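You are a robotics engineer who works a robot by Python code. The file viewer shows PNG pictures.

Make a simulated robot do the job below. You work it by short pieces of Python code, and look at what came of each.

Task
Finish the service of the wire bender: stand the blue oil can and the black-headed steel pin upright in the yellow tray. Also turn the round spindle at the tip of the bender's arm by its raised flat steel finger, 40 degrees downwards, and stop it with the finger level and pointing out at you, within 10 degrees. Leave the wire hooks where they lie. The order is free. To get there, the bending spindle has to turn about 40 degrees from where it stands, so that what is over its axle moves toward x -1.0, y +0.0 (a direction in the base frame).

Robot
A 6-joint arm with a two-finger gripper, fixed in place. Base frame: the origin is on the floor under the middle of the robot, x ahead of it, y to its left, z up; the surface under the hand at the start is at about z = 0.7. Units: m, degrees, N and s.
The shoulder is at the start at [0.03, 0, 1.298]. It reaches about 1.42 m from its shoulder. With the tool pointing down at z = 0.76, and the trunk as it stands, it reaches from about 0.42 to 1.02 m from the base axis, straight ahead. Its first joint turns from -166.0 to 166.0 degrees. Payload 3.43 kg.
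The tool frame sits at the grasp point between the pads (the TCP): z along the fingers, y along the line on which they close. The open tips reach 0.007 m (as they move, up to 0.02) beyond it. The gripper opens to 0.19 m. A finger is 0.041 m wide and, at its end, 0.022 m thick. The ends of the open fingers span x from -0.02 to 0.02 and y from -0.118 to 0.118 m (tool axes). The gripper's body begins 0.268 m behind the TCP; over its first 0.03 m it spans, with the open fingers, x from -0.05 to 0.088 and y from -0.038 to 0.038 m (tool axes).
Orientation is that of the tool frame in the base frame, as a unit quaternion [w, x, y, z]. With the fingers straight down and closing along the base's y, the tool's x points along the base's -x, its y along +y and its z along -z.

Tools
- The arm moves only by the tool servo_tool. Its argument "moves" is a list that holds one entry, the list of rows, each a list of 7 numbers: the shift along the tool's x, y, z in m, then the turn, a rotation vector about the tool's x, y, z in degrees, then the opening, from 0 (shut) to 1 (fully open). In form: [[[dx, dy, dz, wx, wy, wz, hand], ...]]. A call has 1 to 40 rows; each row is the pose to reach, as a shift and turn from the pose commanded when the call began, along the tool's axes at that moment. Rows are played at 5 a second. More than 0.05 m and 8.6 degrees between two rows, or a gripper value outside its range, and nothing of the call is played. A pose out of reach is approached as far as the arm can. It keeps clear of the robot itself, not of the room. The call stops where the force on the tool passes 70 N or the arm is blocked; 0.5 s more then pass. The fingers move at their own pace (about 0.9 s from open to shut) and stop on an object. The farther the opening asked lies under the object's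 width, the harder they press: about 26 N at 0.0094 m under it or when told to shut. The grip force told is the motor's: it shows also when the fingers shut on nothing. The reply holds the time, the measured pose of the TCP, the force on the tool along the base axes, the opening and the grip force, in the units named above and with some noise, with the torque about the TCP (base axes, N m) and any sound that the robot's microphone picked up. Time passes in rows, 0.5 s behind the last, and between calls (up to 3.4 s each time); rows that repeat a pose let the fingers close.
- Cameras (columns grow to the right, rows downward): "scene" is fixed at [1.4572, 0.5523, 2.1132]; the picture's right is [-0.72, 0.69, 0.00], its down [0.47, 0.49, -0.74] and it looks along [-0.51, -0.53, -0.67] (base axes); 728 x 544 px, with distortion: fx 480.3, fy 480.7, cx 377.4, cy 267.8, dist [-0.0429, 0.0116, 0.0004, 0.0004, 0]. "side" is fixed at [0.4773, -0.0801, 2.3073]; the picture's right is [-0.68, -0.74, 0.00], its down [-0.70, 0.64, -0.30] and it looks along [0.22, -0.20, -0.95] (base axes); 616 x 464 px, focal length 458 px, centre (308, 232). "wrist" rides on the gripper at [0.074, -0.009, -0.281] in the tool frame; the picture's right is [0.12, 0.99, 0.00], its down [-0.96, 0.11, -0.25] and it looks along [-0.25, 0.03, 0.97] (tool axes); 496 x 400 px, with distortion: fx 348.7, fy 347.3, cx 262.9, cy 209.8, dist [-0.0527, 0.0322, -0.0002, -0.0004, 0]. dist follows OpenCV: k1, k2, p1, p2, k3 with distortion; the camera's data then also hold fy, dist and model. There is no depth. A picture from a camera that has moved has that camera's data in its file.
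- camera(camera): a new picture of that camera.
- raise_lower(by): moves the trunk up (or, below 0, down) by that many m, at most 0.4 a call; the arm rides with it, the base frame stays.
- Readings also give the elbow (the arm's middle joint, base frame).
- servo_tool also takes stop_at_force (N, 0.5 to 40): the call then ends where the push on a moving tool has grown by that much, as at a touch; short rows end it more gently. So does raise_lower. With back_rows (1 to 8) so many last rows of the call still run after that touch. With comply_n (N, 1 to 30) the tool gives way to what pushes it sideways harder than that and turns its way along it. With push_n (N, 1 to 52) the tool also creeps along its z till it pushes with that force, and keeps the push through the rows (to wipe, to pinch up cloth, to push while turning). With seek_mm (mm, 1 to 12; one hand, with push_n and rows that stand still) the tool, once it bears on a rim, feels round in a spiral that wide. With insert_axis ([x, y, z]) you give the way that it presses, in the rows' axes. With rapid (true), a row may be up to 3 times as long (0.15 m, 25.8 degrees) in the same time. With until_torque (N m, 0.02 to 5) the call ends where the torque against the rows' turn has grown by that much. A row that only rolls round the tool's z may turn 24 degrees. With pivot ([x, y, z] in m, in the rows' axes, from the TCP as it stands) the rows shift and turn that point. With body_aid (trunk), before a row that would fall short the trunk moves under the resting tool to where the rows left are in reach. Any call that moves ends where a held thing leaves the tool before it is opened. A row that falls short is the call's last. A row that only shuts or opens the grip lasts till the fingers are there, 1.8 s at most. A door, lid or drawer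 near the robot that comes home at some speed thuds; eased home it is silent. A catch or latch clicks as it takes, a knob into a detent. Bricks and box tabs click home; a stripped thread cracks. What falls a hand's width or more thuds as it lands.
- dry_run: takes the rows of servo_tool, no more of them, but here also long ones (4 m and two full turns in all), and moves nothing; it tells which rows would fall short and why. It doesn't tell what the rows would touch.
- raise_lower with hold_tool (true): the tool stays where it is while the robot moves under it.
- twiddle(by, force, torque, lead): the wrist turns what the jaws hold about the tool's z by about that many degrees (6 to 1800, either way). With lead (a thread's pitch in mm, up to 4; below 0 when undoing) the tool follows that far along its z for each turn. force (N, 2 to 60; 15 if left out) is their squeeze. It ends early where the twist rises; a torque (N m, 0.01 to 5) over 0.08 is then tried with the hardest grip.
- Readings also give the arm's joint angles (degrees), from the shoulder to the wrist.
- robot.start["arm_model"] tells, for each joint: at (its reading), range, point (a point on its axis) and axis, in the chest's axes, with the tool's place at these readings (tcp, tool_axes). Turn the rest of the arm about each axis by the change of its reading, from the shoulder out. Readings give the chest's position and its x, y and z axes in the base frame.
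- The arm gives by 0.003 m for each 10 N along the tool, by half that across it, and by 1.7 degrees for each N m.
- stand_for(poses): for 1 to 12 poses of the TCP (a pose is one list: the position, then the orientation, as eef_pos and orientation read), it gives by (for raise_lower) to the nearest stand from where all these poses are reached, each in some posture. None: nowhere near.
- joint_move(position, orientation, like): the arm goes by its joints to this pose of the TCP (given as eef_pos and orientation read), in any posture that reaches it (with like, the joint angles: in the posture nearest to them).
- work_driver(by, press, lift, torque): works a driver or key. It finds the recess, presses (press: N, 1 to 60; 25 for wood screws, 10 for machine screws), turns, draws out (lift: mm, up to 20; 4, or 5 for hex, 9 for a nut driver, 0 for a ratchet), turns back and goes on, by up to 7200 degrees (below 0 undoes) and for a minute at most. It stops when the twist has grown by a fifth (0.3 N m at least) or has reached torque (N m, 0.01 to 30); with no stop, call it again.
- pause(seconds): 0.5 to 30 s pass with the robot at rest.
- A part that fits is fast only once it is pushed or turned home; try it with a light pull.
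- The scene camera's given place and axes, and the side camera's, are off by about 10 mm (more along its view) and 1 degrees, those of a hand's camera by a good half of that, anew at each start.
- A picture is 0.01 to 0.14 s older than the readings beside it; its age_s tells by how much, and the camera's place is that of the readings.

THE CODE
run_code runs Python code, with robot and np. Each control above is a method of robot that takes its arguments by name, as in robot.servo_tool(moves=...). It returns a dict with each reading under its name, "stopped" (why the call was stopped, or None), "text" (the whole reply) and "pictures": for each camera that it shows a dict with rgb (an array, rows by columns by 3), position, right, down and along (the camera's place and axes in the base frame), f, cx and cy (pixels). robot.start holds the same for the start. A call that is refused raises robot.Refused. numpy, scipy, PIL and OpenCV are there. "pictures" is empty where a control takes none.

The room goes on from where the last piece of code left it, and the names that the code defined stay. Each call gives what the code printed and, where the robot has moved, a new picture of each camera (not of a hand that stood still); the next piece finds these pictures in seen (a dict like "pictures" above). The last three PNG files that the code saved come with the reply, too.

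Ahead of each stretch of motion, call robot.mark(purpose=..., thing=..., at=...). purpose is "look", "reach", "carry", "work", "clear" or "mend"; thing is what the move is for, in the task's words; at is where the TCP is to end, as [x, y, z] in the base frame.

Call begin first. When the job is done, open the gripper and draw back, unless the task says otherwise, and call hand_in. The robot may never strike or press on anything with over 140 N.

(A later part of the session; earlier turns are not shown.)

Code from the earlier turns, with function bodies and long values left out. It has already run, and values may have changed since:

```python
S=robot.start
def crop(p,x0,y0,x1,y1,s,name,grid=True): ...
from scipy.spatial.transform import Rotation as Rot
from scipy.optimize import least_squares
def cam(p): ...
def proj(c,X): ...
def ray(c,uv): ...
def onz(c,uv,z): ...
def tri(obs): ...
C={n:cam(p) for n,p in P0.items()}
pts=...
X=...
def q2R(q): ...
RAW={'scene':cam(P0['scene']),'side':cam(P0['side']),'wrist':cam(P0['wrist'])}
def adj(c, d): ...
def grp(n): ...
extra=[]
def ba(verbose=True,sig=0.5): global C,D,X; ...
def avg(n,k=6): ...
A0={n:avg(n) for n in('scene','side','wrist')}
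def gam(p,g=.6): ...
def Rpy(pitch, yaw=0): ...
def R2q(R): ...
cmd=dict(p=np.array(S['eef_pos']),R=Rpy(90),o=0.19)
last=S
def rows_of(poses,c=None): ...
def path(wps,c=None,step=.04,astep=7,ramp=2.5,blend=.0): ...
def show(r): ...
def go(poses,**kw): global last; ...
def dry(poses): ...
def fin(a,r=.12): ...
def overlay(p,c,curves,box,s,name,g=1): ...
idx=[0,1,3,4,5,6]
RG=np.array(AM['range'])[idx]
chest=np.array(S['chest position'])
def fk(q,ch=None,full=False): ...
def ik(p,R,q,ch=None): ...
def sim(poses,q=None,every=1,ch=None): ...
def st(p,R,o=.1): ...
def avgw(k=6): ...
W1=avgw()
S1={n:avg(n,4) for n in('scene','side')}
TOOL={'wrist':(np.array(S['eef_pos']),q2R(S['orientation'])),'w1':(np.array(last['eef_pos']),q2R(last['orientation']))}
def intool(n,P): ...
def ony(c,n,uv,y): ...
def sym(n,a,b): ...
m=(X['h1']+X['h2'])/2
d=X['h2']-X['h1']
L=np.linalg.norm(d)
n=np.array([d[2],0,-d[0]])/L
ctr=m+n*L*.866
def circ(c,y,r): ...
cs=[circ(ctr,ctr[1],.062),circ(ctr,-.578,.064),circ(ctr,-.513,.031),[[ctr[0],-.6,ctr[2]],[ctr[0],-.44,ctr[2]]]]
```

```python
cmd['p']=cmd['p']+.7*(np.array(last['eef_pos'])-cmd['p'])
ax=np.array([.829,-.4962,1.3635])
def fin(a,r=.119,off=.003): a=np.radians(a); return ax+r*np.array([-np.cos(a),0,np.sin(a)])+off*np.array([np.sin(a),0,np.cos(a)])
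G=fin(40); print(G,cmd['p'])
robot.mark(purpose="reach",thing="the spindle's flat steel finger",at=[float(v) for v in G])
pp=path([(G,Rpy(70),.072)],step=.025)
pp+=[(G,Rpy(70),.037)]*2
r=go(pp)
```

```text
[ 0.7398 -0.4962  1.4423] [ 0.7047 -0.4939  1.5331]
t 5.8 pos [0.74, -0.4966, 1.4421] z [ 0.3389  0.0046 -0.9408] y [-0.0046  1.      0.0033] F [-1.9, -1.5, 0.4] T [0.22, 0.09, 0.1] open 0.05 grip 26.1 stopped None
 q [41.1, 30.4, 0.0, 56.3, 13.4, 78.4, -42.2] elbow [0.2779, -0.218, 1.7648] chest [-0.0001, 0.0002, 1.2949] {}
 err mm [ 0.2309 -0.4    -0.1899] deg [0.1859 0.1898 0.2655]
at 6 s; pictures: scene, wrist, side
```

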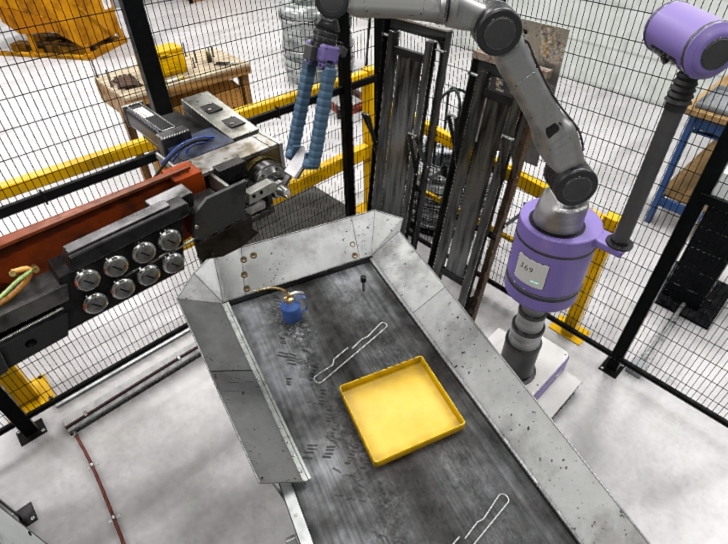

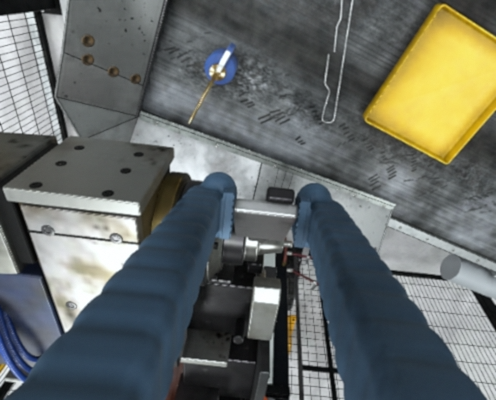

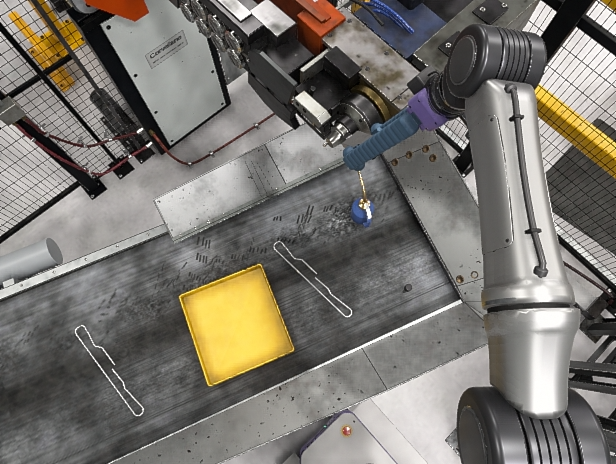

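```python
W2=avgw(4); RAW['w2']=cam(W2); TOOL['w2']=(np.array(last['eef_pos']),q2R(last['orientation']))
n=16; t=np.arange(1,n+1)/n; s=t-np.sin(2*np.pi*t)/(2*np.pi)*.6
pp=[(fin(40-40*u),Rpy(70-40*u),.037) for u in s]
robot.mark(purpose="work",thing="the bending spindle, by its flat steel finger",at=[float(v) for v in fin(0)])
r=go(pp,stop_at_force=30); print(r['text'])
```

```text
cam sd [0. 0. 0.] [None, None, None, None]
t 10.1 pos [0.7158, -0.4952, 1.373] z [ 0.8718 -0.0062 -0.4898] y [ 0.0048  1.     -0.0042] F [15.7, -7.4, 11.4] T [-0.04, -0.18, 0.02] open 0.05 grip 25.7 stopped None
 q [56.9, 19.3, 0.0, 110.9, 85.1, 47.0, -119.7] elbow [0.1583, -0.1965, 1.8205] chest [0.0015, -0.0006, 1.2958] {}
 err mm [5.8 1.  6.5] deg [-0.2404 -0.6696 -0.2712]
t: 10.1
eef_pos: [0.7158, -0.4952, 1.373]
orientation: [0.505, 0.001, 0.863, -0.003]
wrist_force: [15.7, -7.4, 11.4]
torque: [-0.04, -0.18, 0.02]
opening: 0.05
gripper_force: 25.7
joint angles: [56.9, 19.3, 0.0, 110.9, 85.1, 47.0, -119.7]
elbow: [0.1583, -0.1965, 1.8205]
joints allow a turn about the tool's z of: [290.0, -50.0]
trunk travel left (down, up): [-0.275, 0.165]
chest position: [0.0015, -0.0006, 1.2958]
chest axes: [[1.0, 0.0, -0.0012], [0.0, 1.0, 0.0004], [0.0012, -0.0004, 1.0]]
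at 10 s; pictures: scene, wrist, side
```

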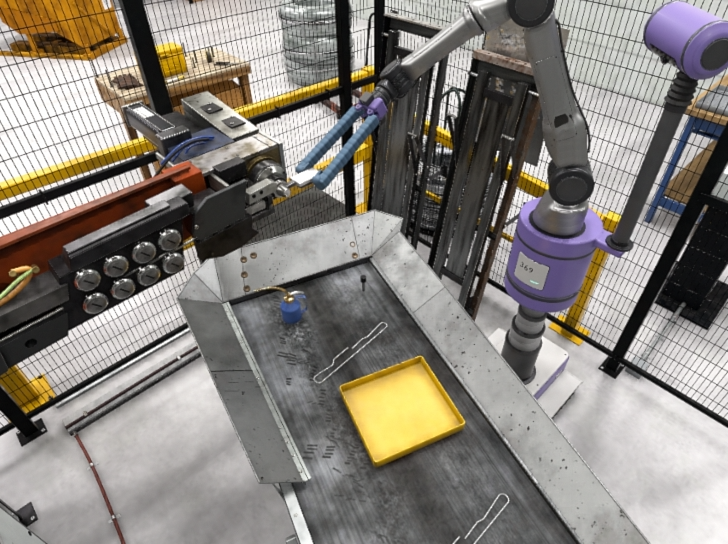

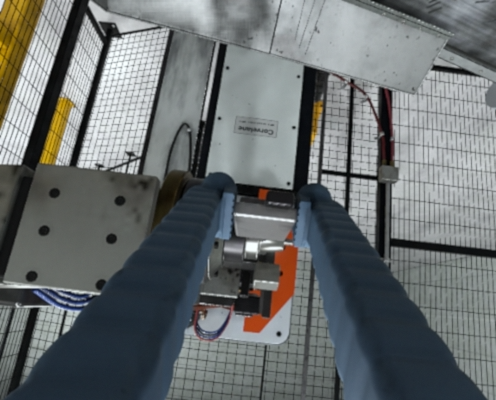

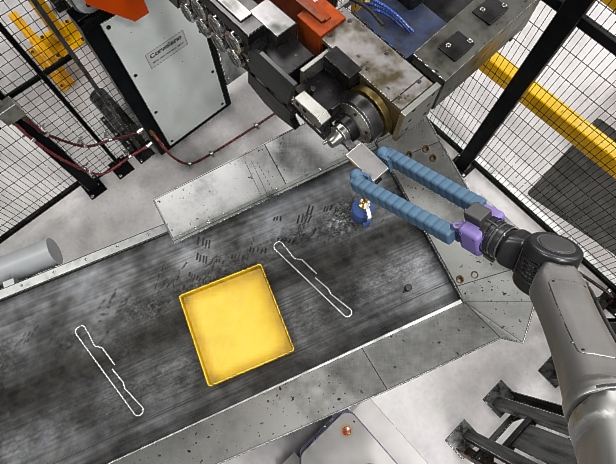

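```python
S2={n:avg(n,4) for n in('scene','side')}; W3=avgw(4); RAW['w3']=cam(W3); TOOL['w3']=(np.array(last['eef_pos']),q2R(last['orientation']))
plate0=np.array([X[k] for k in('f_in_near','f_out_near','f_out_far','f_in_far','f_in_near')])
def plate(turn): return (plate0-ax)@Rot.from_euler('y',-turn,degrees=True).as_matrix().T+ax
print(plate(40))
overlay(S2['scene'],C['scene'],[plate(40),plate(30)],(270,150,340,205),14,'a.png')
overlay(S2['side'],C['side'],[plate(40),plate(30)],(320,125,400,195),13,'b.png')
crop(gam(W3,.8),200,170,330,280,8,'c.png')
```

```text
cam sd [0. 0. 0.] [None, None, None, None]
[[ 0.7791 -0.4719  1.3733]
 [ 0.6917 -0.4721  1.3712]
 [ 0.6917 -0.5208  1.3712]
 [ 0.7759 -0.52    1.3742]
 [ 0.7791 -0.4719  1.3733]]
at 10 s; pictures: a.png, b.png, c.png
```

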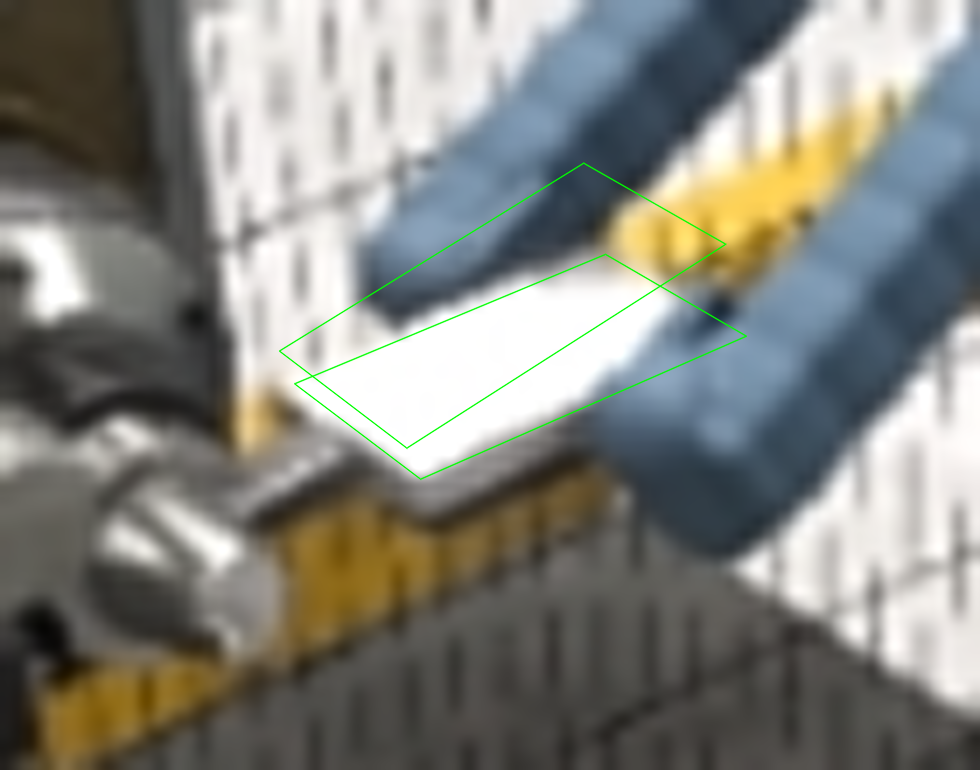

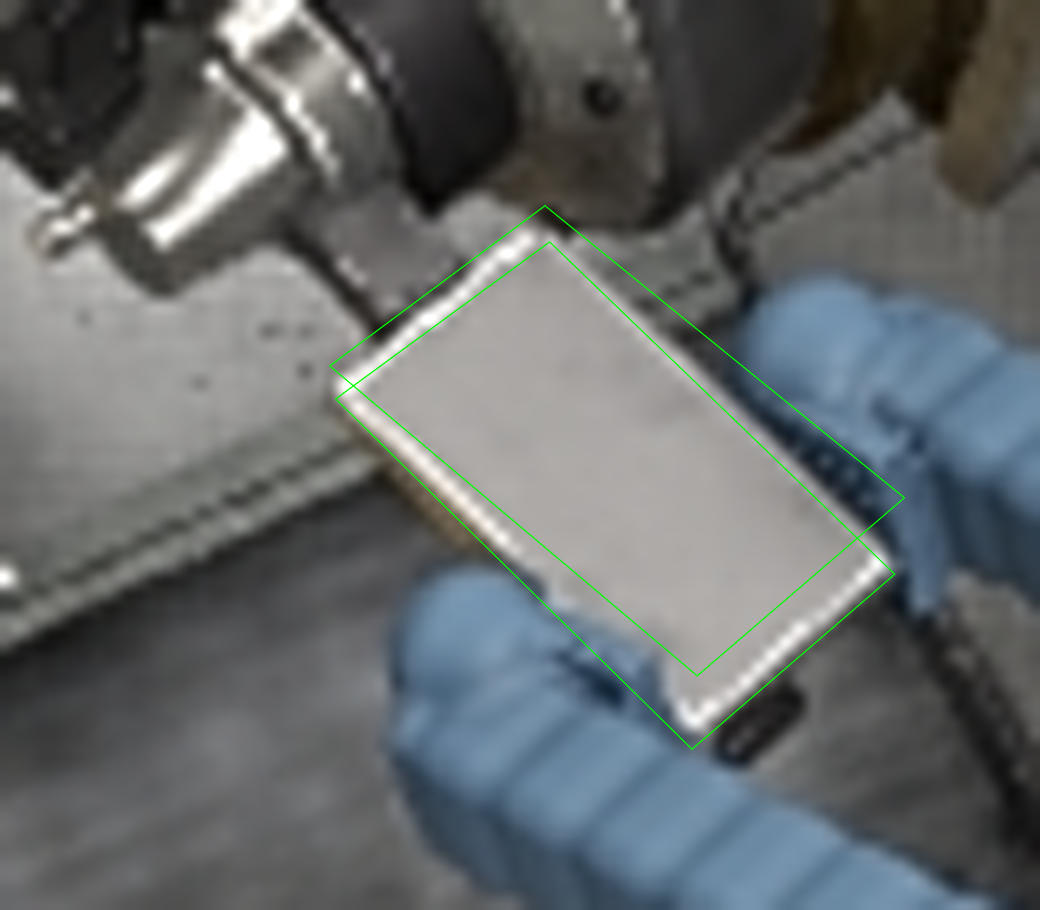

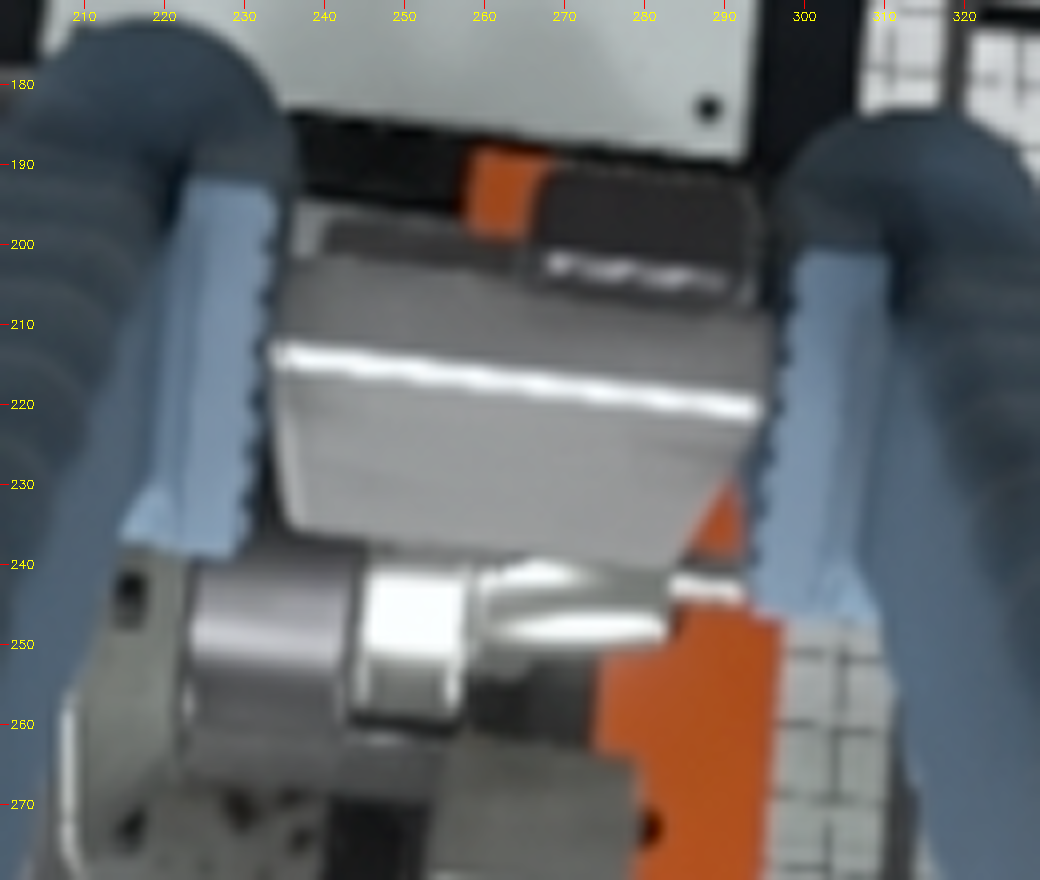

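```python
for n in('w2','w3'): C[n]=adj(RAW[n],D['wrist'])
print('housing top',tri([(C['w2'],(141,204)),(C['side'],(404.5,115.5)),(C['scene'],(281.5,143.5))]))
print('housing bot',tri([(C['w2'],(173,148)),(C['side'],(395,140)),(C['w1'],(191,144)),(C['wrist'],(170,347)),(C['w3'],(139,290))][:4]))
def hc(c,z,r): a=np.linspace(0,2*np.pi,60); return np.c_[c[0]+r*np.cos(a),c[1]+r*np.sin(a),z+0*a]
cc=X['cap'][:2]; zt=.689
cs=[hc(cc,zt,.038),hc(cc,zt+.07,.038),hc(cc,.794,.018)]
overlay(A0['scene'],C['scene'],cs,(245,280,315,330),14,'a.png',.8)
overlay(A0['side'],C['side'],cs,(335,160,395,235),12,'b.png',.8)
overlay(W2,C['w2'],cs,(180,35,260,130),10,'c.png',.8)
```

```text
housing top (array([ 0.742 , -0.5983,  1.4436]), [array([-1.9, -2.5]), array([-1.5,  0.1]), array([-0.1, -0.5])])
housing bot (array([ 0.74  , -0.5987,  1.34  ]), [array([-1.9, -0.3]), array([-0.2,  0.4]), array([0.4, 0.1]), array([0.3, 0.3])])
at 10 s; pictures: a.png, b.png, c.png
```

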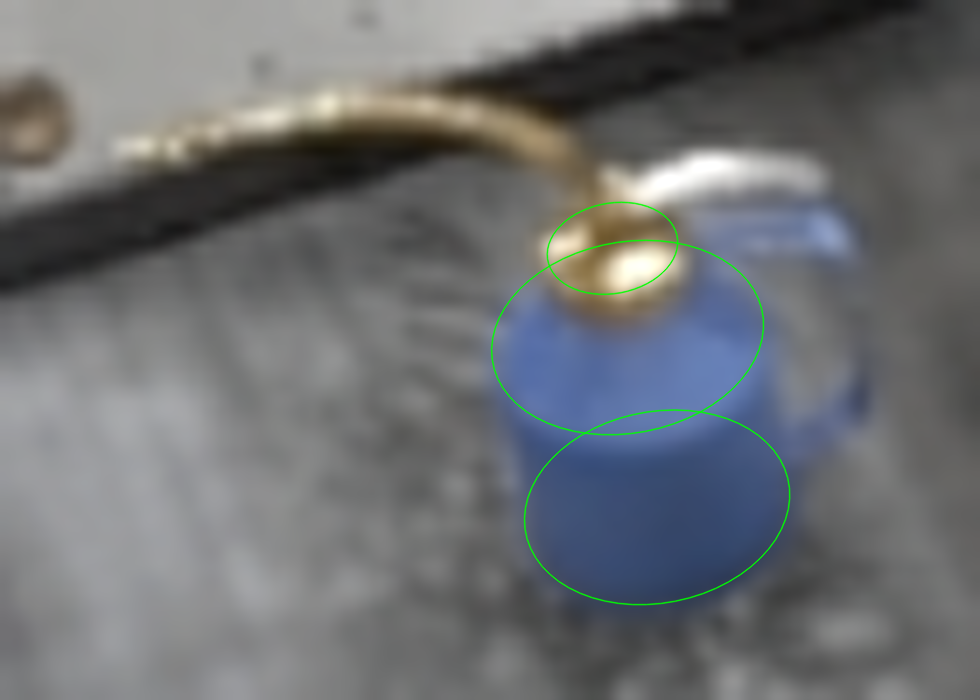

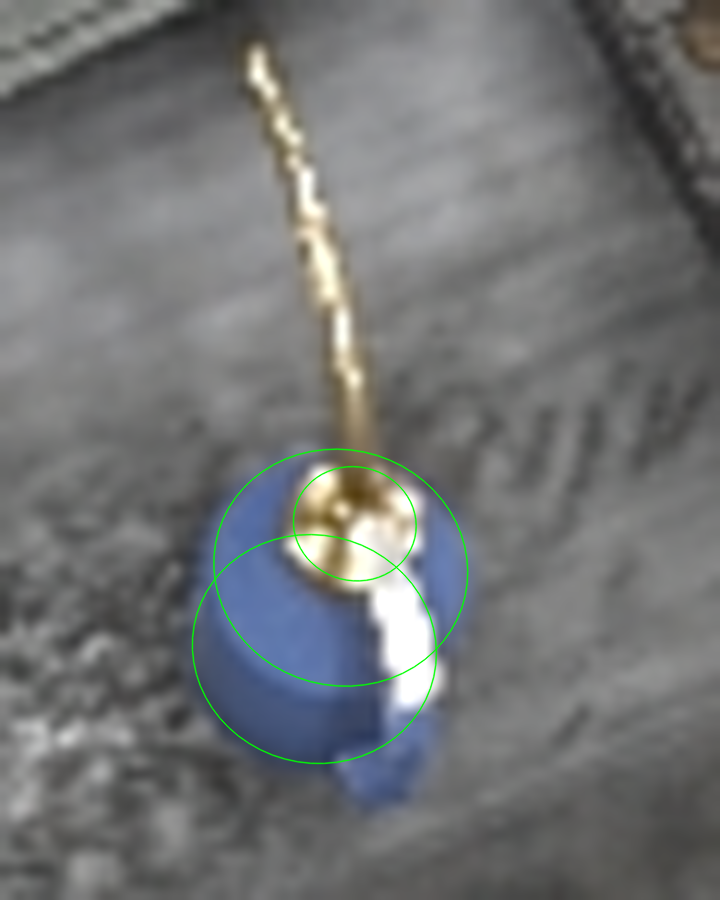

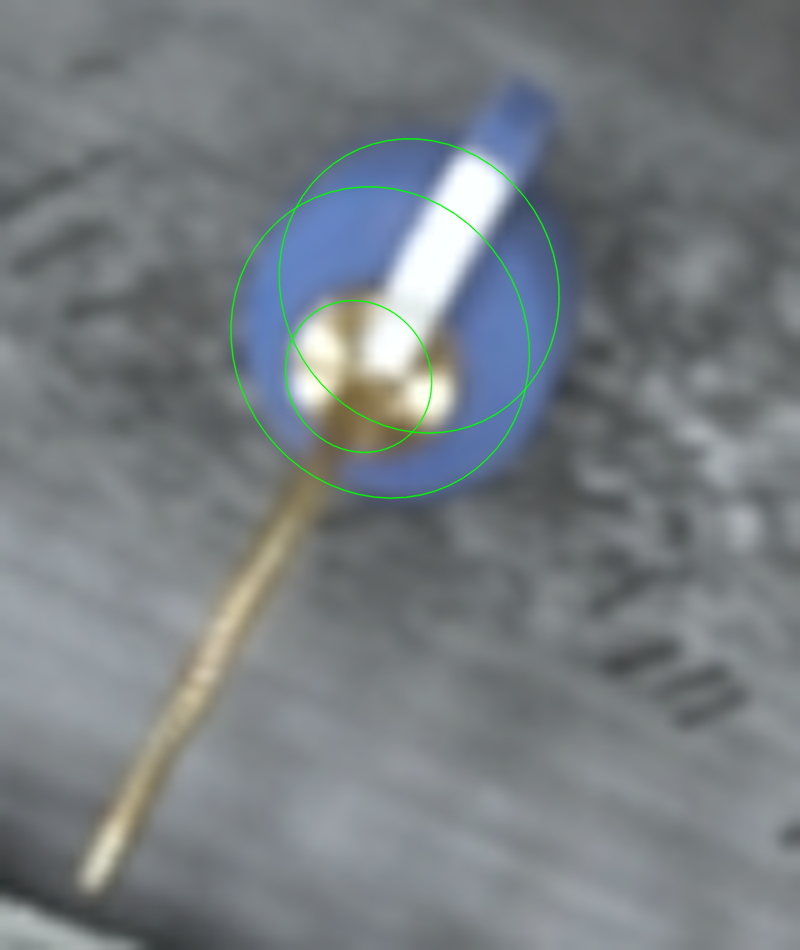

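```python
can=np.array([.786,-.632,.731])
obst=[np.array(v) for v in[(.68,-.472,1.352),(.68,-.52,1.352),(.69,-.52,1.372),(.741,-.6,1.34),(.741,-.65,1.34),(.741,-.7,1.34),(.78,-.56,1.31),(.83,-.56,1.29)]]
def segd(P,a,b): t=np.clip((P-a)@(b-a)/((b-a)@(b-a)),0,1); return np.linalg.norm(P-a-t*(b-a))
def sim2(poses,q,ch=None,every=3):
    for i,(p,R,o) in enumerate(poses):
        qn,e=ik(p,R,q,ch); J=fk(qn,ch,True)[2]
        d1=min(segd(P,J[3],J[4]) for P in obst); d2=min(segd(P,J[4],p) for P in obst)
        if i%every==0 or i==len(poses)-1: print(i,np.round(p,3),np.round(qn),'dq',round(np.abs(qn-q).max()),'wr',np.round(J[4],2),'clear fore %.2f tool %.2f'%(d1,d2),'LIM' if ((qn<RG[:,0])|(qn>RG[:,1])).any() else '', 'FAIL' if e>1e-3 else '')
        q=qn
    return q
qn=np.array(last['joint angles'])[idx]
for pit,dz in((72,0),(65,-.2)):
    print('== pitch',pit,dz); ch=chest+[0,0,dz]; Rc=Rpy(pit,-26); h=np.array([np.cos(np.radians(-26)),np.sin(np.radians(-26)),0])
    prec=can-.11*h+[0,0,.10]
    pp=path([(np.array([.61,-.496,1.385]),Rpy(33),.10),(np.array([.57,-.51,1.15]),Rpy(55,-10),.12),(prec,Rc,.125),(can,Rc,.125)],blend=.05)
    q3=sim2(pp,qn,ch)
    Rt=Rpy(pit,12); tp=np.array([.83,-.02,.735])
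    print('carry'); q4=sim2(path([(can+[-.02,.02,.085],Rc,.07),(np.array([.82,-.33,.83]),Rpy(pit,-7),.07),(tp+[0,0,.085],Rt,.07),(tp,Rt,.07)],c=st(can,Rc),blend=.04),q3,ch)
    for pp_,yw in((90,-20),):
        pin=np.array([.4745,-.5443,.755]); Rp=Rpy(pp_,yw)
        print('pin'); q5=sim2(path([(tp+[-.06,-.01,.15],Rt,.12),(pin+[0,0,.13],Rp,.06),(pin,Rp,.06),(pin+[0,0,.08],Rp,.06),(np.array([.69,-.03,.83]),Rpy(90,10),.06),(np.array([.69,-.03,.76]),Rpy(90,10),.06)],c=st(tp,Rt),blend=.04),q4,ch,5)
```

```text
== pitch 72 0
0 [ 0.702 -0.496  1.368] [  58.   19.  111.   83.   47. -119.] dq 2 wr [ 0.34 -0.5   1.58] clear fore 0.40 tool 0.02  
3 [ 0.617 -0.497  1.368] [  64.   15.  114.   75.   50. -115.] dq 3 wr [ 0.27 -0.49  1.6 ] clear fore 0.48 tool 0.07  
6 [ 0.59  -0.503  1.265] [  61.   17.  118.   70.   39. -111.] dq 4 wr [ 0.29 -0.48  1.55] clear fore 0.44 tool 0.13  
9 [ 0.576 -0.512  1.151] [  57.   23.  119.   67.   27. -105.] dq 4 wr [ 0.34 -0.47  1.49] clear fore 0.37 tool 0.20  
12 [ 0.609 -0.535  1.043] [ 52.  34. 115.  67.  19. -98.] dq 4 wr [ 0.41 -0.48  1.4 ] clear fore 0.27 tool 0.21  
15 [ 0.649 -0.56   0.936] [ 47.  45. 106.  53.  14. -76.] dq 9 wr [ 0.49 -0.5   1.32] clear fore 0.19 tool 0.19  
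18 [ 0.693 -0.586  0.832] [ 44.  57.  93.  25.  14. -42.] dq 10 wr [ 0.57 -0.53  1.23] clear fore 0.15 tool 0.17  
21 [ 0.765 -0.622  0.752] [ 42.  68.  75.  15.  20. -29.] dq 6 wr [ 0.65 -0.57  1.15] clear fore 0.13 tool 0.21  
23 [ 0.786 -0.632  0.731] [ 42.  72.  69.  13.  22. -27.] dq 2 wr [ 0.67 -0.58  1.13] clear fore 0.13 tool 0.21  
carry
0 [ 0.784 -0.63   0.739] [ 42.  71.  70.  13.  22. -27.] dq 1 wr [ 0.67 -0.57  1.13] clear fore 0.12 tool 0.21  
3 [ 0.771 -0.591  0.815] [ 41.  62.  80.  14.  21. -28.] dq 4 wr [ 0.65 -0.54  1.21] clear fore 0.10 tool 0.15  
6 [ 0.792 -0.476  0.823] [ 34.  58.  89.  20.  16. -36.] dq 3 wr [ 0.67 -0.44  1.22] clear fore 0.10 tool 0.14  
9 [ 0.814 -0.36   0.828] [ 27.  56.  96.  26.  13. -43.] dq 2 wr [ 0.69 -0.34  1.22] clear fore 0.16 tool 0.18  
12 [ 0.823 -0.242  0.827] [ 20.  54. 101.  37.   9. -54.] dq 4 wr [ 0.69 -0.24  1.22] clear fore 0.25 tool 0.27  
15 [ 0.827 -0.123  0.823] [ 11.  53. 105.  50.   7. -67.] dq 4 wr [ 0.7  -0.14  1.22] clear fore 0.35 tool 0.36  
18 [ 0.83  -0.024  0.801] [  4.  55. 106.  69.   5. -84.] dq 12 wr [ 0.7  -0.05  1.2 ] clear fore 0.43 tool 0.45  
21 [ 0.83  -0.02   0.735] [   4.   61.  104.  113.    5. -129.] dq 5 wr [ 0.7  -0.05  1.13] clear fore 0.43 tool 0.48  
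pin
0 [ 0.827 -0.02   0.742] [   4.   60.  104.  112.    5. -128.] dq 1 wr [ 0.7  -0.05  1.14] clear fore 0.43 tool 0.48  
5 [ 0.757 -0.053  0.884] [  7.  44. 117.  65.   6. -82.] dq 10 wr [ 0.64 -0.08  1.28] clear fore 0.40 tool 0.40  
10 [ 0.66  -0.222  0.885] [ 23.  43. 119.  34.  10. -55.] dq 6 wr [ 0.58 -0.23  1.29] clear fore 0.27 tool 0.27  
15 [ 0.562 -0.393  0.885] [ 39.  44. 114.  11.  19. -38.] dq 3 wr [ 0.52 -0.39  1.3 ] clear fore 0.18 tool 0.18  
20 [ 0.476 -0.542  0.861] [ 51.  49. 103.   0.  28. -31.] dq 2 wr [ 0.48 -0.54  1.28] clear fore 0.22 tool 0.22  
25 [ 0.48  -0.531  0.829] [ 50.  52. 103.  -0.  25. -30.] dq 3 wr [ 0.48 -0.53  1.24] clear fore 0.22 tool 0.23  
30 [ 0.554 -0.355  0.833] [ 34.  48. 113.   0.  18. -25.] dq 3 wr [ 0.55 -0.36  1.25] clear fore 0.20 tool 0.20  
35 [ 0.63  -0.174  0.831] [ 16.  48. 115.   0.  17. -18.] dq 4 wr [ 0.63 -0.17  1.25] clear fore 0.31 tool 0.32  
40 [ 0.69  -0.03   0.791] [  3.  53. 108.   0.  18. -13.] dq 3 wr [ 0.69 -0.03  1.21] clear fore 0.45 tool 0.47  
42 [ 0.69 -0.03  0.76] [  3.  56. 108.   0.  16. -13.] dq 1 wr [ 0.69 -0.03  1.18] clear fore 0.45 tool 0.48  
== pitch 65 -0.2
0 [ 0.702 -0.496  1.368] [ 58.  12.  93.  63.  55. -87.] dq 32 wr [ 0.34 -0.5   1.58] clear fore 0.40 tool 0.02  
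3 [ 0.617 -0.497  1.368] [ 64.   8.  95.  58.  60. -86.] dq 2 wr [ 0.27 -0.49  1.6 ] clear fore 0.48 tool 0.07  
6 [ 0.59  -0.503  1.265] [ 61.   8. 101.  49.  53. -80.] dq 3 wr [ 0.29 -0.48  1.55] clear fore 0.44 tool 0.13  
9 [ 0.576 -0.512  1.151] [ 57.  12. 106.  39.  43. -71.] dq 3 wr [ 0.34 -0.47  1.49] clear fore 0.37 tool 0.20  
12 [ 0.609 -0.535  1.043] [ 52.  20. 107.  37.  32. -65.] dq 3 wr [ 0.4  -0.48  1.4 ] clear fore 0.28 tool 0.22  
15 [ 0.649 -0.56   0.936] [ 49.  29. 105.  34.  24. -56.] dq 3 wr [ 0.46 -0.49  1.3 ] clear fore 0.22 tool 0.22  
18 [ 0.693 -0.586  0.832] [ 45.  40.  99.  27.  19. -44.] dq 4 wr [ 0.53 -0.51  1.21] clear fore 0.20 tool 0.21  
21 [ 0.765 -0.622  0.752] [ 43.  51.  87.  22.  19. -37.] dq 5 wr [ 0.61 -0.55  1.13] clear fore 0.18 tool 0.24  
23 [ 0.786 -0.632  0.731] [ 43.  55.  82.  21.  20. -35.] dq 1 wr [ 0.63 -0.56  1.11] clear fore 0.18 tool 0.25  
carry
0 [ 0.784 -0.63   0.739] [ 43.  54.  83.  20.  21. -35.] dq 1 wr [ 0.63 -0.55  1.11] clear fore 0.18 tool 0.25  
3 [ 0.771 -0.591  0.815] [ 42.  46.  88.  19.  23. -33.] dq 3 wr [ 0.61 -0.52  1.19] clear fore 0.15 tool 0.18  
6 [ 0.792 -0.476  0.823] [ 36.  42.  97.  24.  19. -40.] dq 2 wr [ 0.62 -0.43  1.2 ] clear fore 0.16 tool 0.17  
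9 [ 0.814 -0.36   0.828] [ 29.  39. 102.  29.  17. -46.] dq 2 wr [ 0.64 -0.33  1.2 ] clear fore 0.20 tool 0.21  
12 [ 0.823 -0.242  0.827] [ 21.  37. 108.  35.  14. -52.] dq 3 wr [ 0.65 -0.24  1.2 ] clear fore 0.27 tool 0.28  
15 [ 0.827 -0.123  0.823] [ 13.  35. 112.  40.  12. -56.] dq 3 wr [ 0.65 -0.14  1.2 ] clear fore 0.36 tool 0.37  
18 [ 0.83  -0.024  0.801] [  5.  37. 113.  50.   9. -65.] dq 7 wr [ 0.66 -0.06  1.18] clear fore 0.43 tool 0.45  
21 [ 0.83  -0.02   0.735] [   5.   42.  114.   92.    7. -108.] dq 6 wr [ 0.66 -0.06  1.11] clear fore 0.44 tool 0.48  
pin
0 [ 0.827 -0.02   0.742] [   5.   42.  114.   89.    7. -105.] dq 3 wr [ 0.66 -0.06  1.12] clear fore 0.44 tool 0.48  
5 [ 0.757 -0.053  0.884] [  9.  26. 120.  34.  14. -50.] dq 6 wr [ 0.59 -0.09  1.26] clear fore 0.41 tool 0.41  
10 [ 0.66  -0.222  0.885] [ 24.  24. 119.  19.  25. -41.] dq 3 wr [ 0.55 -0.23  1.28] clear fore 0.28 tool 0.28  
15 [ 0.562 -0.393  0.885] [ 39.  27. 111.   8.  37. -35.] dq 3 wr [ 0.51 -0.39  1.3 ] clear fore 0.20 tool 0.20  
20 [ 0.476 -0.542  0.861] [ 51.  35.  99.   0.  46. -31.] dq 2 wr [ 0.47 -0.54  1.28] clear fore 0.22 tool 0.22  
25 [ 0.48  -0.531  0.829] [ 50.  36. 101.  -0.  43. -30.] dq 2 wr [ 0.48 -0.53  1.24] clear fore 0.23 tool 0.23  
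30 [ 0.554 -0.355  0.833] [ 34.  31. 111.   0.  38. -25.] dq 3 wr [ 0.55 -0.36  1.25] clear fore 0.20 tool 0.20  
35 [ 0.63  -0.174  0.831] [ 16.  31. 112.   0.  37. -18.] dq 4 wr [ 0.63 -0.17  1.25] clear fore 0.32 tool 0.32  
40 [ 0.69  -0.03   0.791] [  3.  36. 108.   0.  36. -13.] dq 3 wr [ 0.69 -0.03  1.21] clear fore 0.45 tool 0.47  
42 [ 0.69 -0.03  0.76] [  3.  39. 109.   0.  33. -13.] dq 1 wr [ 0.69 -0.03  1.18] clear fore 0.45 tool 0.48
at 10 s; pictures: none, as the robot has not moved
```

```python
pit=70;dz=-.25; ch=chest+[0,0,dz]; Rc=Rpy(pit,-26)
back=np.array([.595,-.50,1.36])
p1=path([(np.array([.645,-.496,1.385]),Rpy(34),.095),(back,Rpy(45,-6),.11)],blend=.03,step=.035)
q3=sim2(p1,qn,chest,2)
prec=can-.085*h+[0,0,.115]
p2=path([(prec,Rc,.125),(can,Rc,.125)],c=st(back+[0,0,dz],Rpy(45,-6)))
q3=sim2(p2,q3,ch,2)
Rt=Rpy(pit,0); tp=np.array([.84,-.013,.735])
print('carry'); q4=sim2(path([(can+[-.02,.02,.085],Rc,.07),(np.array([.81,-.33,.82]),Rpy(pit,-14),.07),(tp+[0,0,.085],Rt,.07),(tp,Rt,.07)],c=st(can,Rc),blend=.04),q3,ch)
```

```text
0 [ 0.704 -0.496  1.368] [  57.   19.  111.   83.   47. -118.] dq 2 wr [ 0.35 -0.5   1.58] clear fore 0.40 tool 0.02  
2 [ 0.662 -0.496  1.379] [  60.   16.  111.   76.   48. -113.] dq 4 wr [ 0.31 -0.5   1.61] clear fore 0.44 tool 0.04  
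4 [ 0.613 -0.499  1.369] [  60.   13.  111.   64.   45. -100.] dq 8 wr [ 0.3  -0.48  1.64] clear fore 0.48 tool 0.07  
6 [ 0.595 -0.5    1.36 ] [ 60.  11. 111.  57.  43. -92.] dq 2 wr [ 0.3  -0.47  1.65] clear fore 0.48 tool 0.09  
0 [ 0.598 -0.502  1.103] [ 59.  12. 111.  56.  42. -91.] dq 1 wr [ 0.31 -0.47  1.4 ] clear fore 0.37 tool 0.23  
2 [ 0.621 -0.521  1.051] [ 55.  16. 109.  50.  36. -81.] dq 6 wr [ 0.36 -0.48  1.37] clear fore 0.32 tool 0.24  
4 [ 0.65  -0.545  0.983] [ 51.  23. 104.  39.  32. -64.] dq 9 wr [ 0.43 -0.49  1.33] clear fore 0.25 tool 0.22  
6 [ 0.679 -0.57   0.916] [ 47.  31.  97.  24.  31. -45.] dq 10 wr [ 0.5  -0.51  1.29] clear fore 0.19 tool 0.19  
8 [ 0.709 -0.594  0.848] [ 44.  39.  88.  11.  34. -26.] dq 9 wr [ 0.58 -0.53  1.24] clear fore 0.15 tool 0.15  
10 [ 0.75  -0.614  0.786] [ 43.  47.  82.  11.  33. -25.] dq 4 wr [ 0.62 -0.55  1.18] clear fore 0.16 tool 0.19  
12 [ 0.782 -0.63   0.737] [ 42.  52.  76.  10.  33. -24.] dq 2 wr [ 0.65 -0.57  1.13] clear fore 0.17 tool 0.22  
13 [ 0.786 -0.632  0.731] [ 42.  53.  75.  10.  33. -24.] dq 1 wr [ 0.66 -0.57  1.12] clear fore 0.17 tool 0.22  
carry
0 [ 0.784 -0.63   0.739] [ 42.  53.  75.  10.  33. -24.] dq 1 wr [ 0.66 -0.57  1.13] clear fore 0.17 tool 0.22  
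3 [ 0.77  -0.59   0.814] [ 41.  45.  81.   9.  35. -23.] dq 3 wr [ 0.64 -0.53  1.2 ] clear fore 0.13 tool 0.15  
6 [ 0.788 -0.474  0.818] [ 34.  40.  91.  10.  30. -22.] dq 3 wr [ 0.65 -0.42  1.21] clear fore 0.14 tool 0.15  
9 [ 0.806 -0.355  0.82 ] [ 26.  37.  98.   9.  26. -19.] dq 3 wr [ 0.67 -0.32  1.21] clear fore 0.21 tool 0.21  
12 [ 0.819 -0.236  0.82 ] [ 18.  34. 103.   7.  23. -14.] dq 3 wr [ 0.68 -0.21  1.21] clear fore 0.29 tool 0.30  
15 [ 0.83  -0.117  0.82 ] [  9.  33. 105.   4.  22.  -8.] dq 3 wr [ 0.69 -0.11  1.21] clear fore 0.39 tool 0.39  
18 [ 0.84  -0.017  0.801] [  1.  34. 106.   1.  20.  -2.] dq 2 wr [ 0.7  -0.02  1.19] clear fore 0.47 tool 0.48  
21 [ 0.84  -0.013  0.735] [  1.  39. 107.   2.  13.  -3.] dq 1 wr [ 0.7  -0.01  1.12] clear fore 0.47 tool 0.51
at 10 s; pictures: none, as the robot has not moved
```

```python
robot.mark(purpose="clear",thing="the spindle's flat steel finger",at=[float(v) for v in back])
c0=dict(cmd); c0['o']=.078
r=go([(cmd['p'],cmd['R'],.078)]+path([(np.array([.645,-.496,1.385]),Rpy(34),.095),(back,Rpy(45,-6),.11)],c=c0,blend=.03,step=.035))
assert not r['stopped']
robot.mark(purpose="reach",thing="blue oil can",at=[float(v) for v in can])
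r=robot.raise_lower(by=-.25); last=r; show(r); assert not r['stopped']
cmd['p']=cmd['p']+[0,0,r['chest position'][2]-chest[2]]; chest=np.array(r['chest position']); print(np.array(r['eef_pos'])-cmd['p'])
prec=can-.09*h+[0,0,.105]
r=go(path([(prec,Rc,.125)]))
```

```text
t 14.1 pos [0.5953, -0.4988, 1.3624] z [ 0.7062 -0.0711 -0.7044] y [0.1012 0.9949 0.0011] F [-0.1, 0.7, -0.4] T [-0.02, -0.01, -0.03] open 0.1103 grip 0.1 stopped None
 q [59.9, 11.2, 0.0, 111.2, 57.1, 43.1, -92.7] elbow [0.108, -0.1314, 1.8474] chest [-0.0016, -0.0001, 1.2948] {}
 err mm [0.3 1.2 2.4] deg [ 0.0379 -0.2241  0.1888]
t 17.5 pos [0.5957, -0.4994, 1.1116] z [ 0.7062 -0.0711 -0.7044] y [0.1012 0.9949 0.0011] F [-0.5, 0.1, -0.2] T [-0.05, 0.0, -0.05] open 0.1103 grip 0.0 stopped None
 q [59.8, 11.3, 0.0, 111.4, 57.4, 43.0, -93.0] elbow [0.1103, -0.1374, 1.6043] chest [-0.0009, 0.0009, 1.0498] {}
[ 0.0007  0.0006 -0.0033]
t 20.4 pos [0.7078, -0.5928, 0.8321] z [ 0.3053 -0.1491 -0.9405] y [ 0.4373  0.8993 -0.0006] F [0.5, -0.3, 0.5] T [0.0, -0.02, 0.0] open 0.1244 grip 0.0 stopped None
 q [43.9, 39.9, 0.0, 88.9, 11.1, 32.7, -26.4] elbow [0.3157, -0.2762, 1.4583] chest [-0.0005, 0.0007, 1.0497] {}
 err mm [ 2.6915 -0.2534 -3.9   ] deg [0.0288 0.1409 0.0655]
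at 20 s; pictures: scene, wrist, side
```

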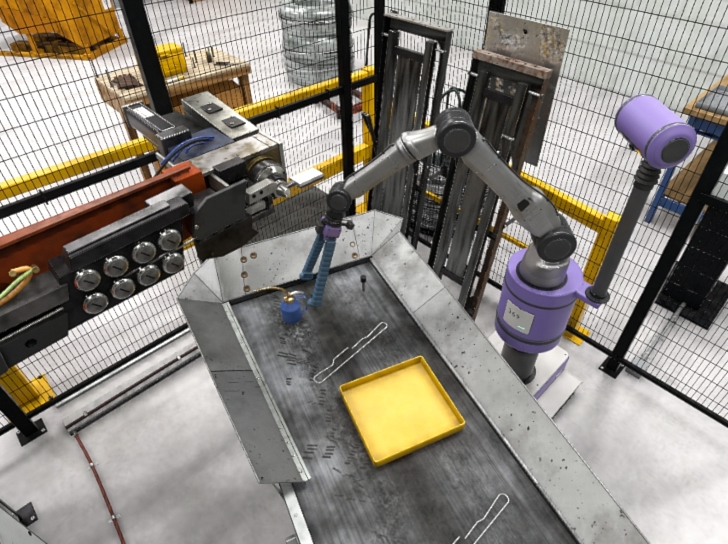

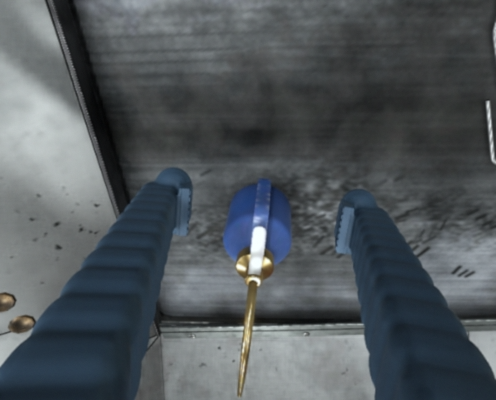

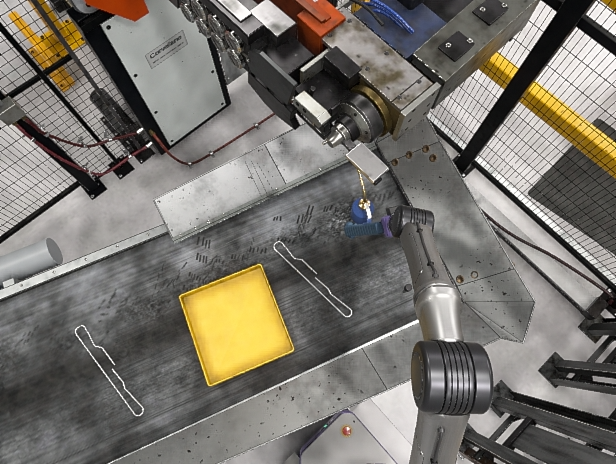

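```python
W4=avgw(5); RAW['w4']=cam(W4); TOOL['w4']=(np.array(last['eef_pos']),q2R(last['orientation'])); C['w4']=adj(RAW['w4'],D['wrist'])
for k in('b2','b3','spout','cap','g2','g1'): print(k,proj(C['w4'],X[k]))
crop(gam(W4,.7),200,165,320,300,7,'a.png')
crop(gam(W4,.7),0,270,270,400,4,'b.png')
crop(gam(W4,.7),316,20,496,300,4,'c.png')
```

```text
cam sd [0. 0. 0.] [None, None, None, None, None]
b2 [[125.1156 290.8167]]
b3 [[ 81.1135 305.9767]]
spout [[238.544  387.0291]]
cap [[252.5951 262.1103]]
g2 [[482.335   98.5558]]
g1 [[496.6286  87.1269]]
at 20 s; pictures: a.png, b.png, c.png
```

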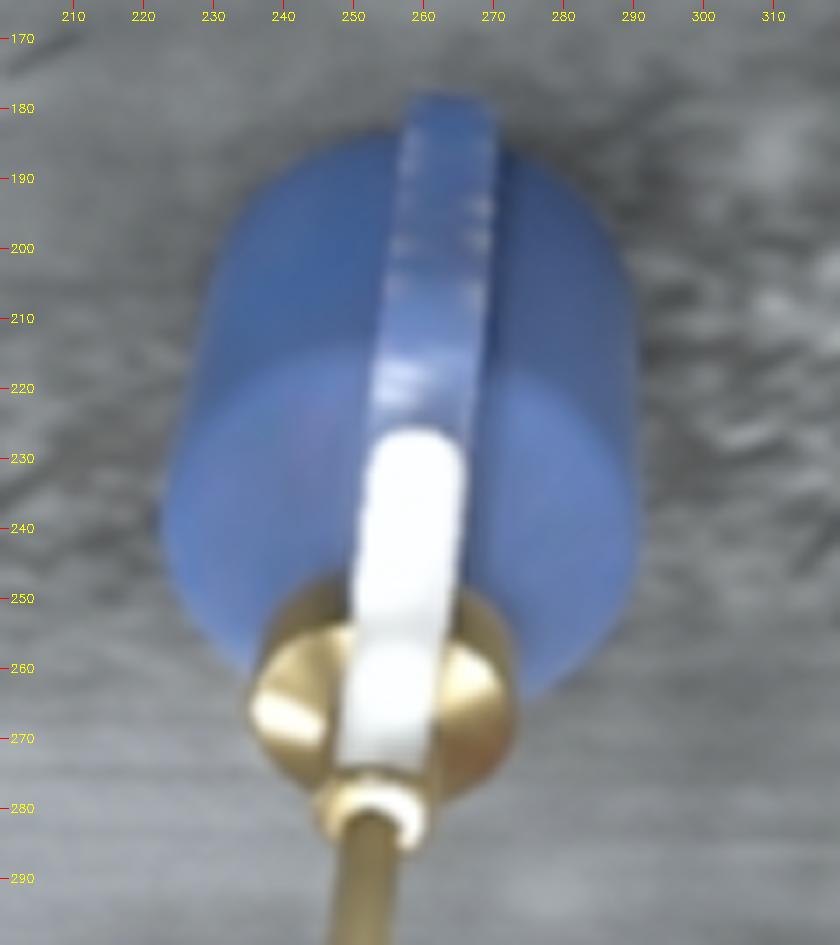

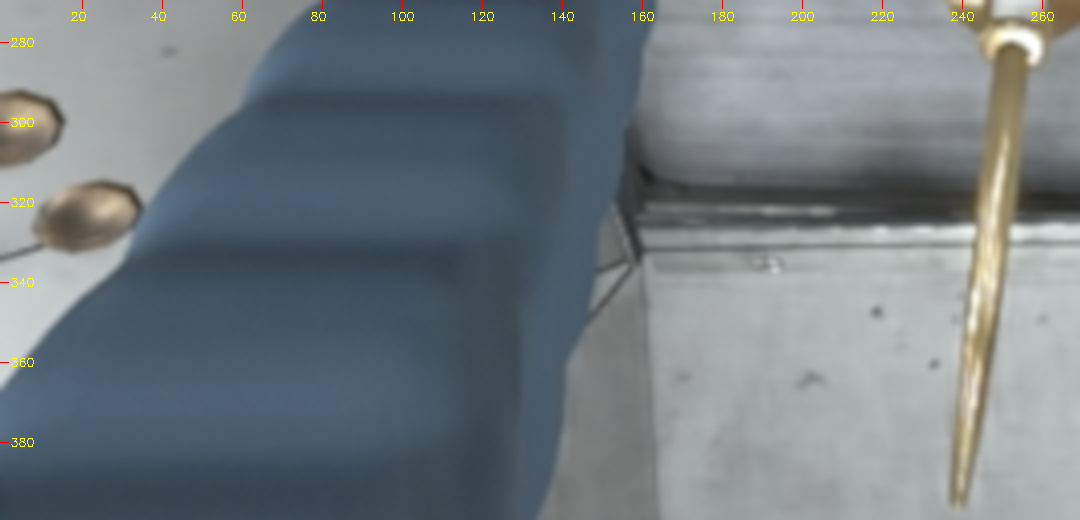

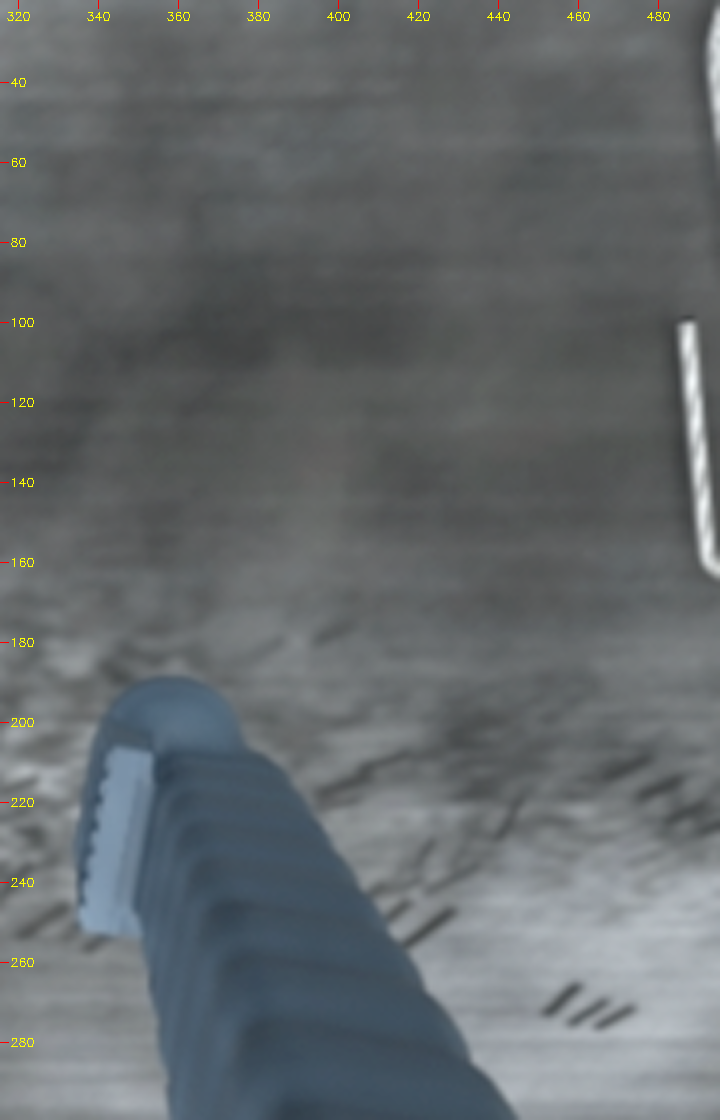

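```python
pts['spout']['w4']=(238.7,395.5); pts['spout'].pop('wrist'); pts['cap']['w4']=(254.3,266.5); pts['g2']['w4']=(487,100.3); pts['b4']['w4']=(21.3,323.3); pts['b5']['w4']=(2.5,301.3)
ba()
# fit can: bottom arc and shoulder arc in w4
bot=[(229,208),(232,198),(238,190.5),(246,185.5),(254,183.3),(274,186),(282,191),(288,199),(290.5,208)]
sh=[(222.5,239),(224,231),(229,223.5),(237,217.5),(247,214),(272,217.5),(280,222),(287,230),(290.7,241),(288.5,252),(282,260),(275,264),(225,249),(230,256.5)]
zt=np.mean([X[k][2] for k in('hA','hB','g1','g2')])-.002
def f(v):
    r=[np.linalg.norm(onz(C['w4'],u,v[4])[:2]-v[:2])-v[2] for u in bot]+[np.linalg.norm(onz(C['w4'],u,v[3])[:2]-v[:2])-v[2] for u in sh]
    return np.r_[np.array(r)/.001,(v[4]-zt)/.002]
s=least_squares(f,[.786,-.632,.04,.756,zt]); print(zt,s.x,np.round(s.fun,1)); cv=s.x
cs=[hc(cv,cv[4],cv[2]),hc(cv,cv[3],cv[2])]
overlay(A0['scene'],C['scene'],cs,(265,285,315,330),14,'a.png',.8)
overlay(W4,C['w4'],cs,(200,165,320,300),6,'b.png',.8)
d=X['spout']-np.r_[cv[:2],0]; print(np.degrees(np.arctan2(d[1],d[0])))
```

```text
scene [-1.0279 -0.2877 -0.1672] [-0.0029 -0.0037  0.0018]
side [-0.5518 -0.0384  0.4261] [ 0.0032 -0.0026  0.0152]
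wrist [ 0.1395  0.4304 -0.1806] [0.0002 0.0005 0.0001]
hA [ 0.5422 -0.3456  0.7002] sd [2.  1.7 3.6] err 0.5
hB [ 0.9123 -0.3226  0.7002] sd [2.1 1.5 3.5] err 0.4
g1 [ 0.7212 -0.3442  0.6999] sd [1.9 1.5 3.5] err 0.3
g2 [ 0.7298 -0.3577  0.6992] sd [1.6 1.1 3.1] err 0.4
C1 [ 0.5843 -0.1223  0.7331] sd [1.8 1.6 3.8] err 1.4
C2 [ 0.8807 -0.2271  0.7341] sd [2.  1.5 3.6] err 0.5
C3 [0.9794 0.0502 0.7337] sd [2.2 1.8 3.7] err 0.5
C4 [0.6849 0.1552 0.7337] sd [2.3 2.1 4. ] err 0.1
pintop [ 0.4751 -0.5426  0.775 ] sd [1.9 1.8 4.5] err 0.5
pinfoot [ 0.4761 -0.5424  0.6977] sd [2.3 2.6 5.3] err 0.2
spout [ 0.8937 -0.6853  0.8795] sd [2.  1.2 2.3] err 0.6
b1 [ 0.3759 -0.7084  0.7323] sd [2.  2.2 4.9] err 0.3
b2 [ 0.8429 -0.8602  0.7355] sd [2.1 2.3 4.2] err 0.2
b3 [ 0.8211 -0.9028  0.7719] sd [2.1 2.4 4.2] err 0.2
cap [ 0.7854 -0.632   0.8058] sd [1.9 1.2 2.8] err 0.8
sptip [ 0.8341 -0.4577  1.3674] sd [1.8 0.9 2.8] err 0.4
f_out_near [ 0.7278 -0.4722  1.4623] sd [1.7 0.7 2.7] err 0.5
f_out_far [ 0.7278 -0.5205  1.4624] sd [1.7 0.7 2.7] err 0.9
f_in_near [ 0.7958 -0.4719  1.408 ] sd [1.8 0.9 2.8] err 1.2
f_in_far [ 0.7939 -0.5197  1.4109] sd [1.8 0.8 2.8] err 0.3
ring [ 0.3555 -0.7442  0.7657] sd [2.  2.2 4.9] err 0.1
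b4 [ 0.7886 -0.947   0.8086] sd [1.7 2.  2.4] err 0.4
b5 [ 0.7462 -0.9369  0.8105] sd [1.6 2.  2.4] err 0.3
K1 [ 0.1751 -0.7845  0.8472] sd [2.1 2.4 5.3] err 0.3
K2 [ 0.1139 -0.6651  0.832 ] sd [2.2 2.  5.2] err 0.1
K3 [ 0.1645 -0.6375  0.7933] sd [2.2 2.  5.2] err 0.6
red [ 0.2239 -0.0804  0.2418] sd [ 2.7  2.9 14.5] err 0.1
h1 [ 0.8064 -0.5395  1.4144] sd [1.8 0.9 2.7] err 0.1
h0 [ 0.7804 -0.5391  1.3754] sd [4.  1.  5.8] err 0.1
h2 [ 0.856  -0.5386  1.4101] sd [1.9 1.6 3. ] err 0.1
bar [ 0.7117 -0.4765  1.4499] sd [1.8 0.7 3.1] err 0.5
padL [ 0.7139 -0.5385  1.5631] sd [1.8 0.8 2.9] err 1.3
0.6978809709614694 [ 0.7866 -0.6322  0.0392  0.7646  0.6979] [ 0.7 -0.4 -0.5 -0.2 -0.1  0.3  0.6  0.3  0.5 -0.3 -0.   0.2  0.5  0.8 -0.4 -0.3 -0.8 -0.7 -0.1  0.3  0.2 -0.5  0.1  0. ]
-26.335096173193413
at 20 s; pictures: a.png, b.png
```

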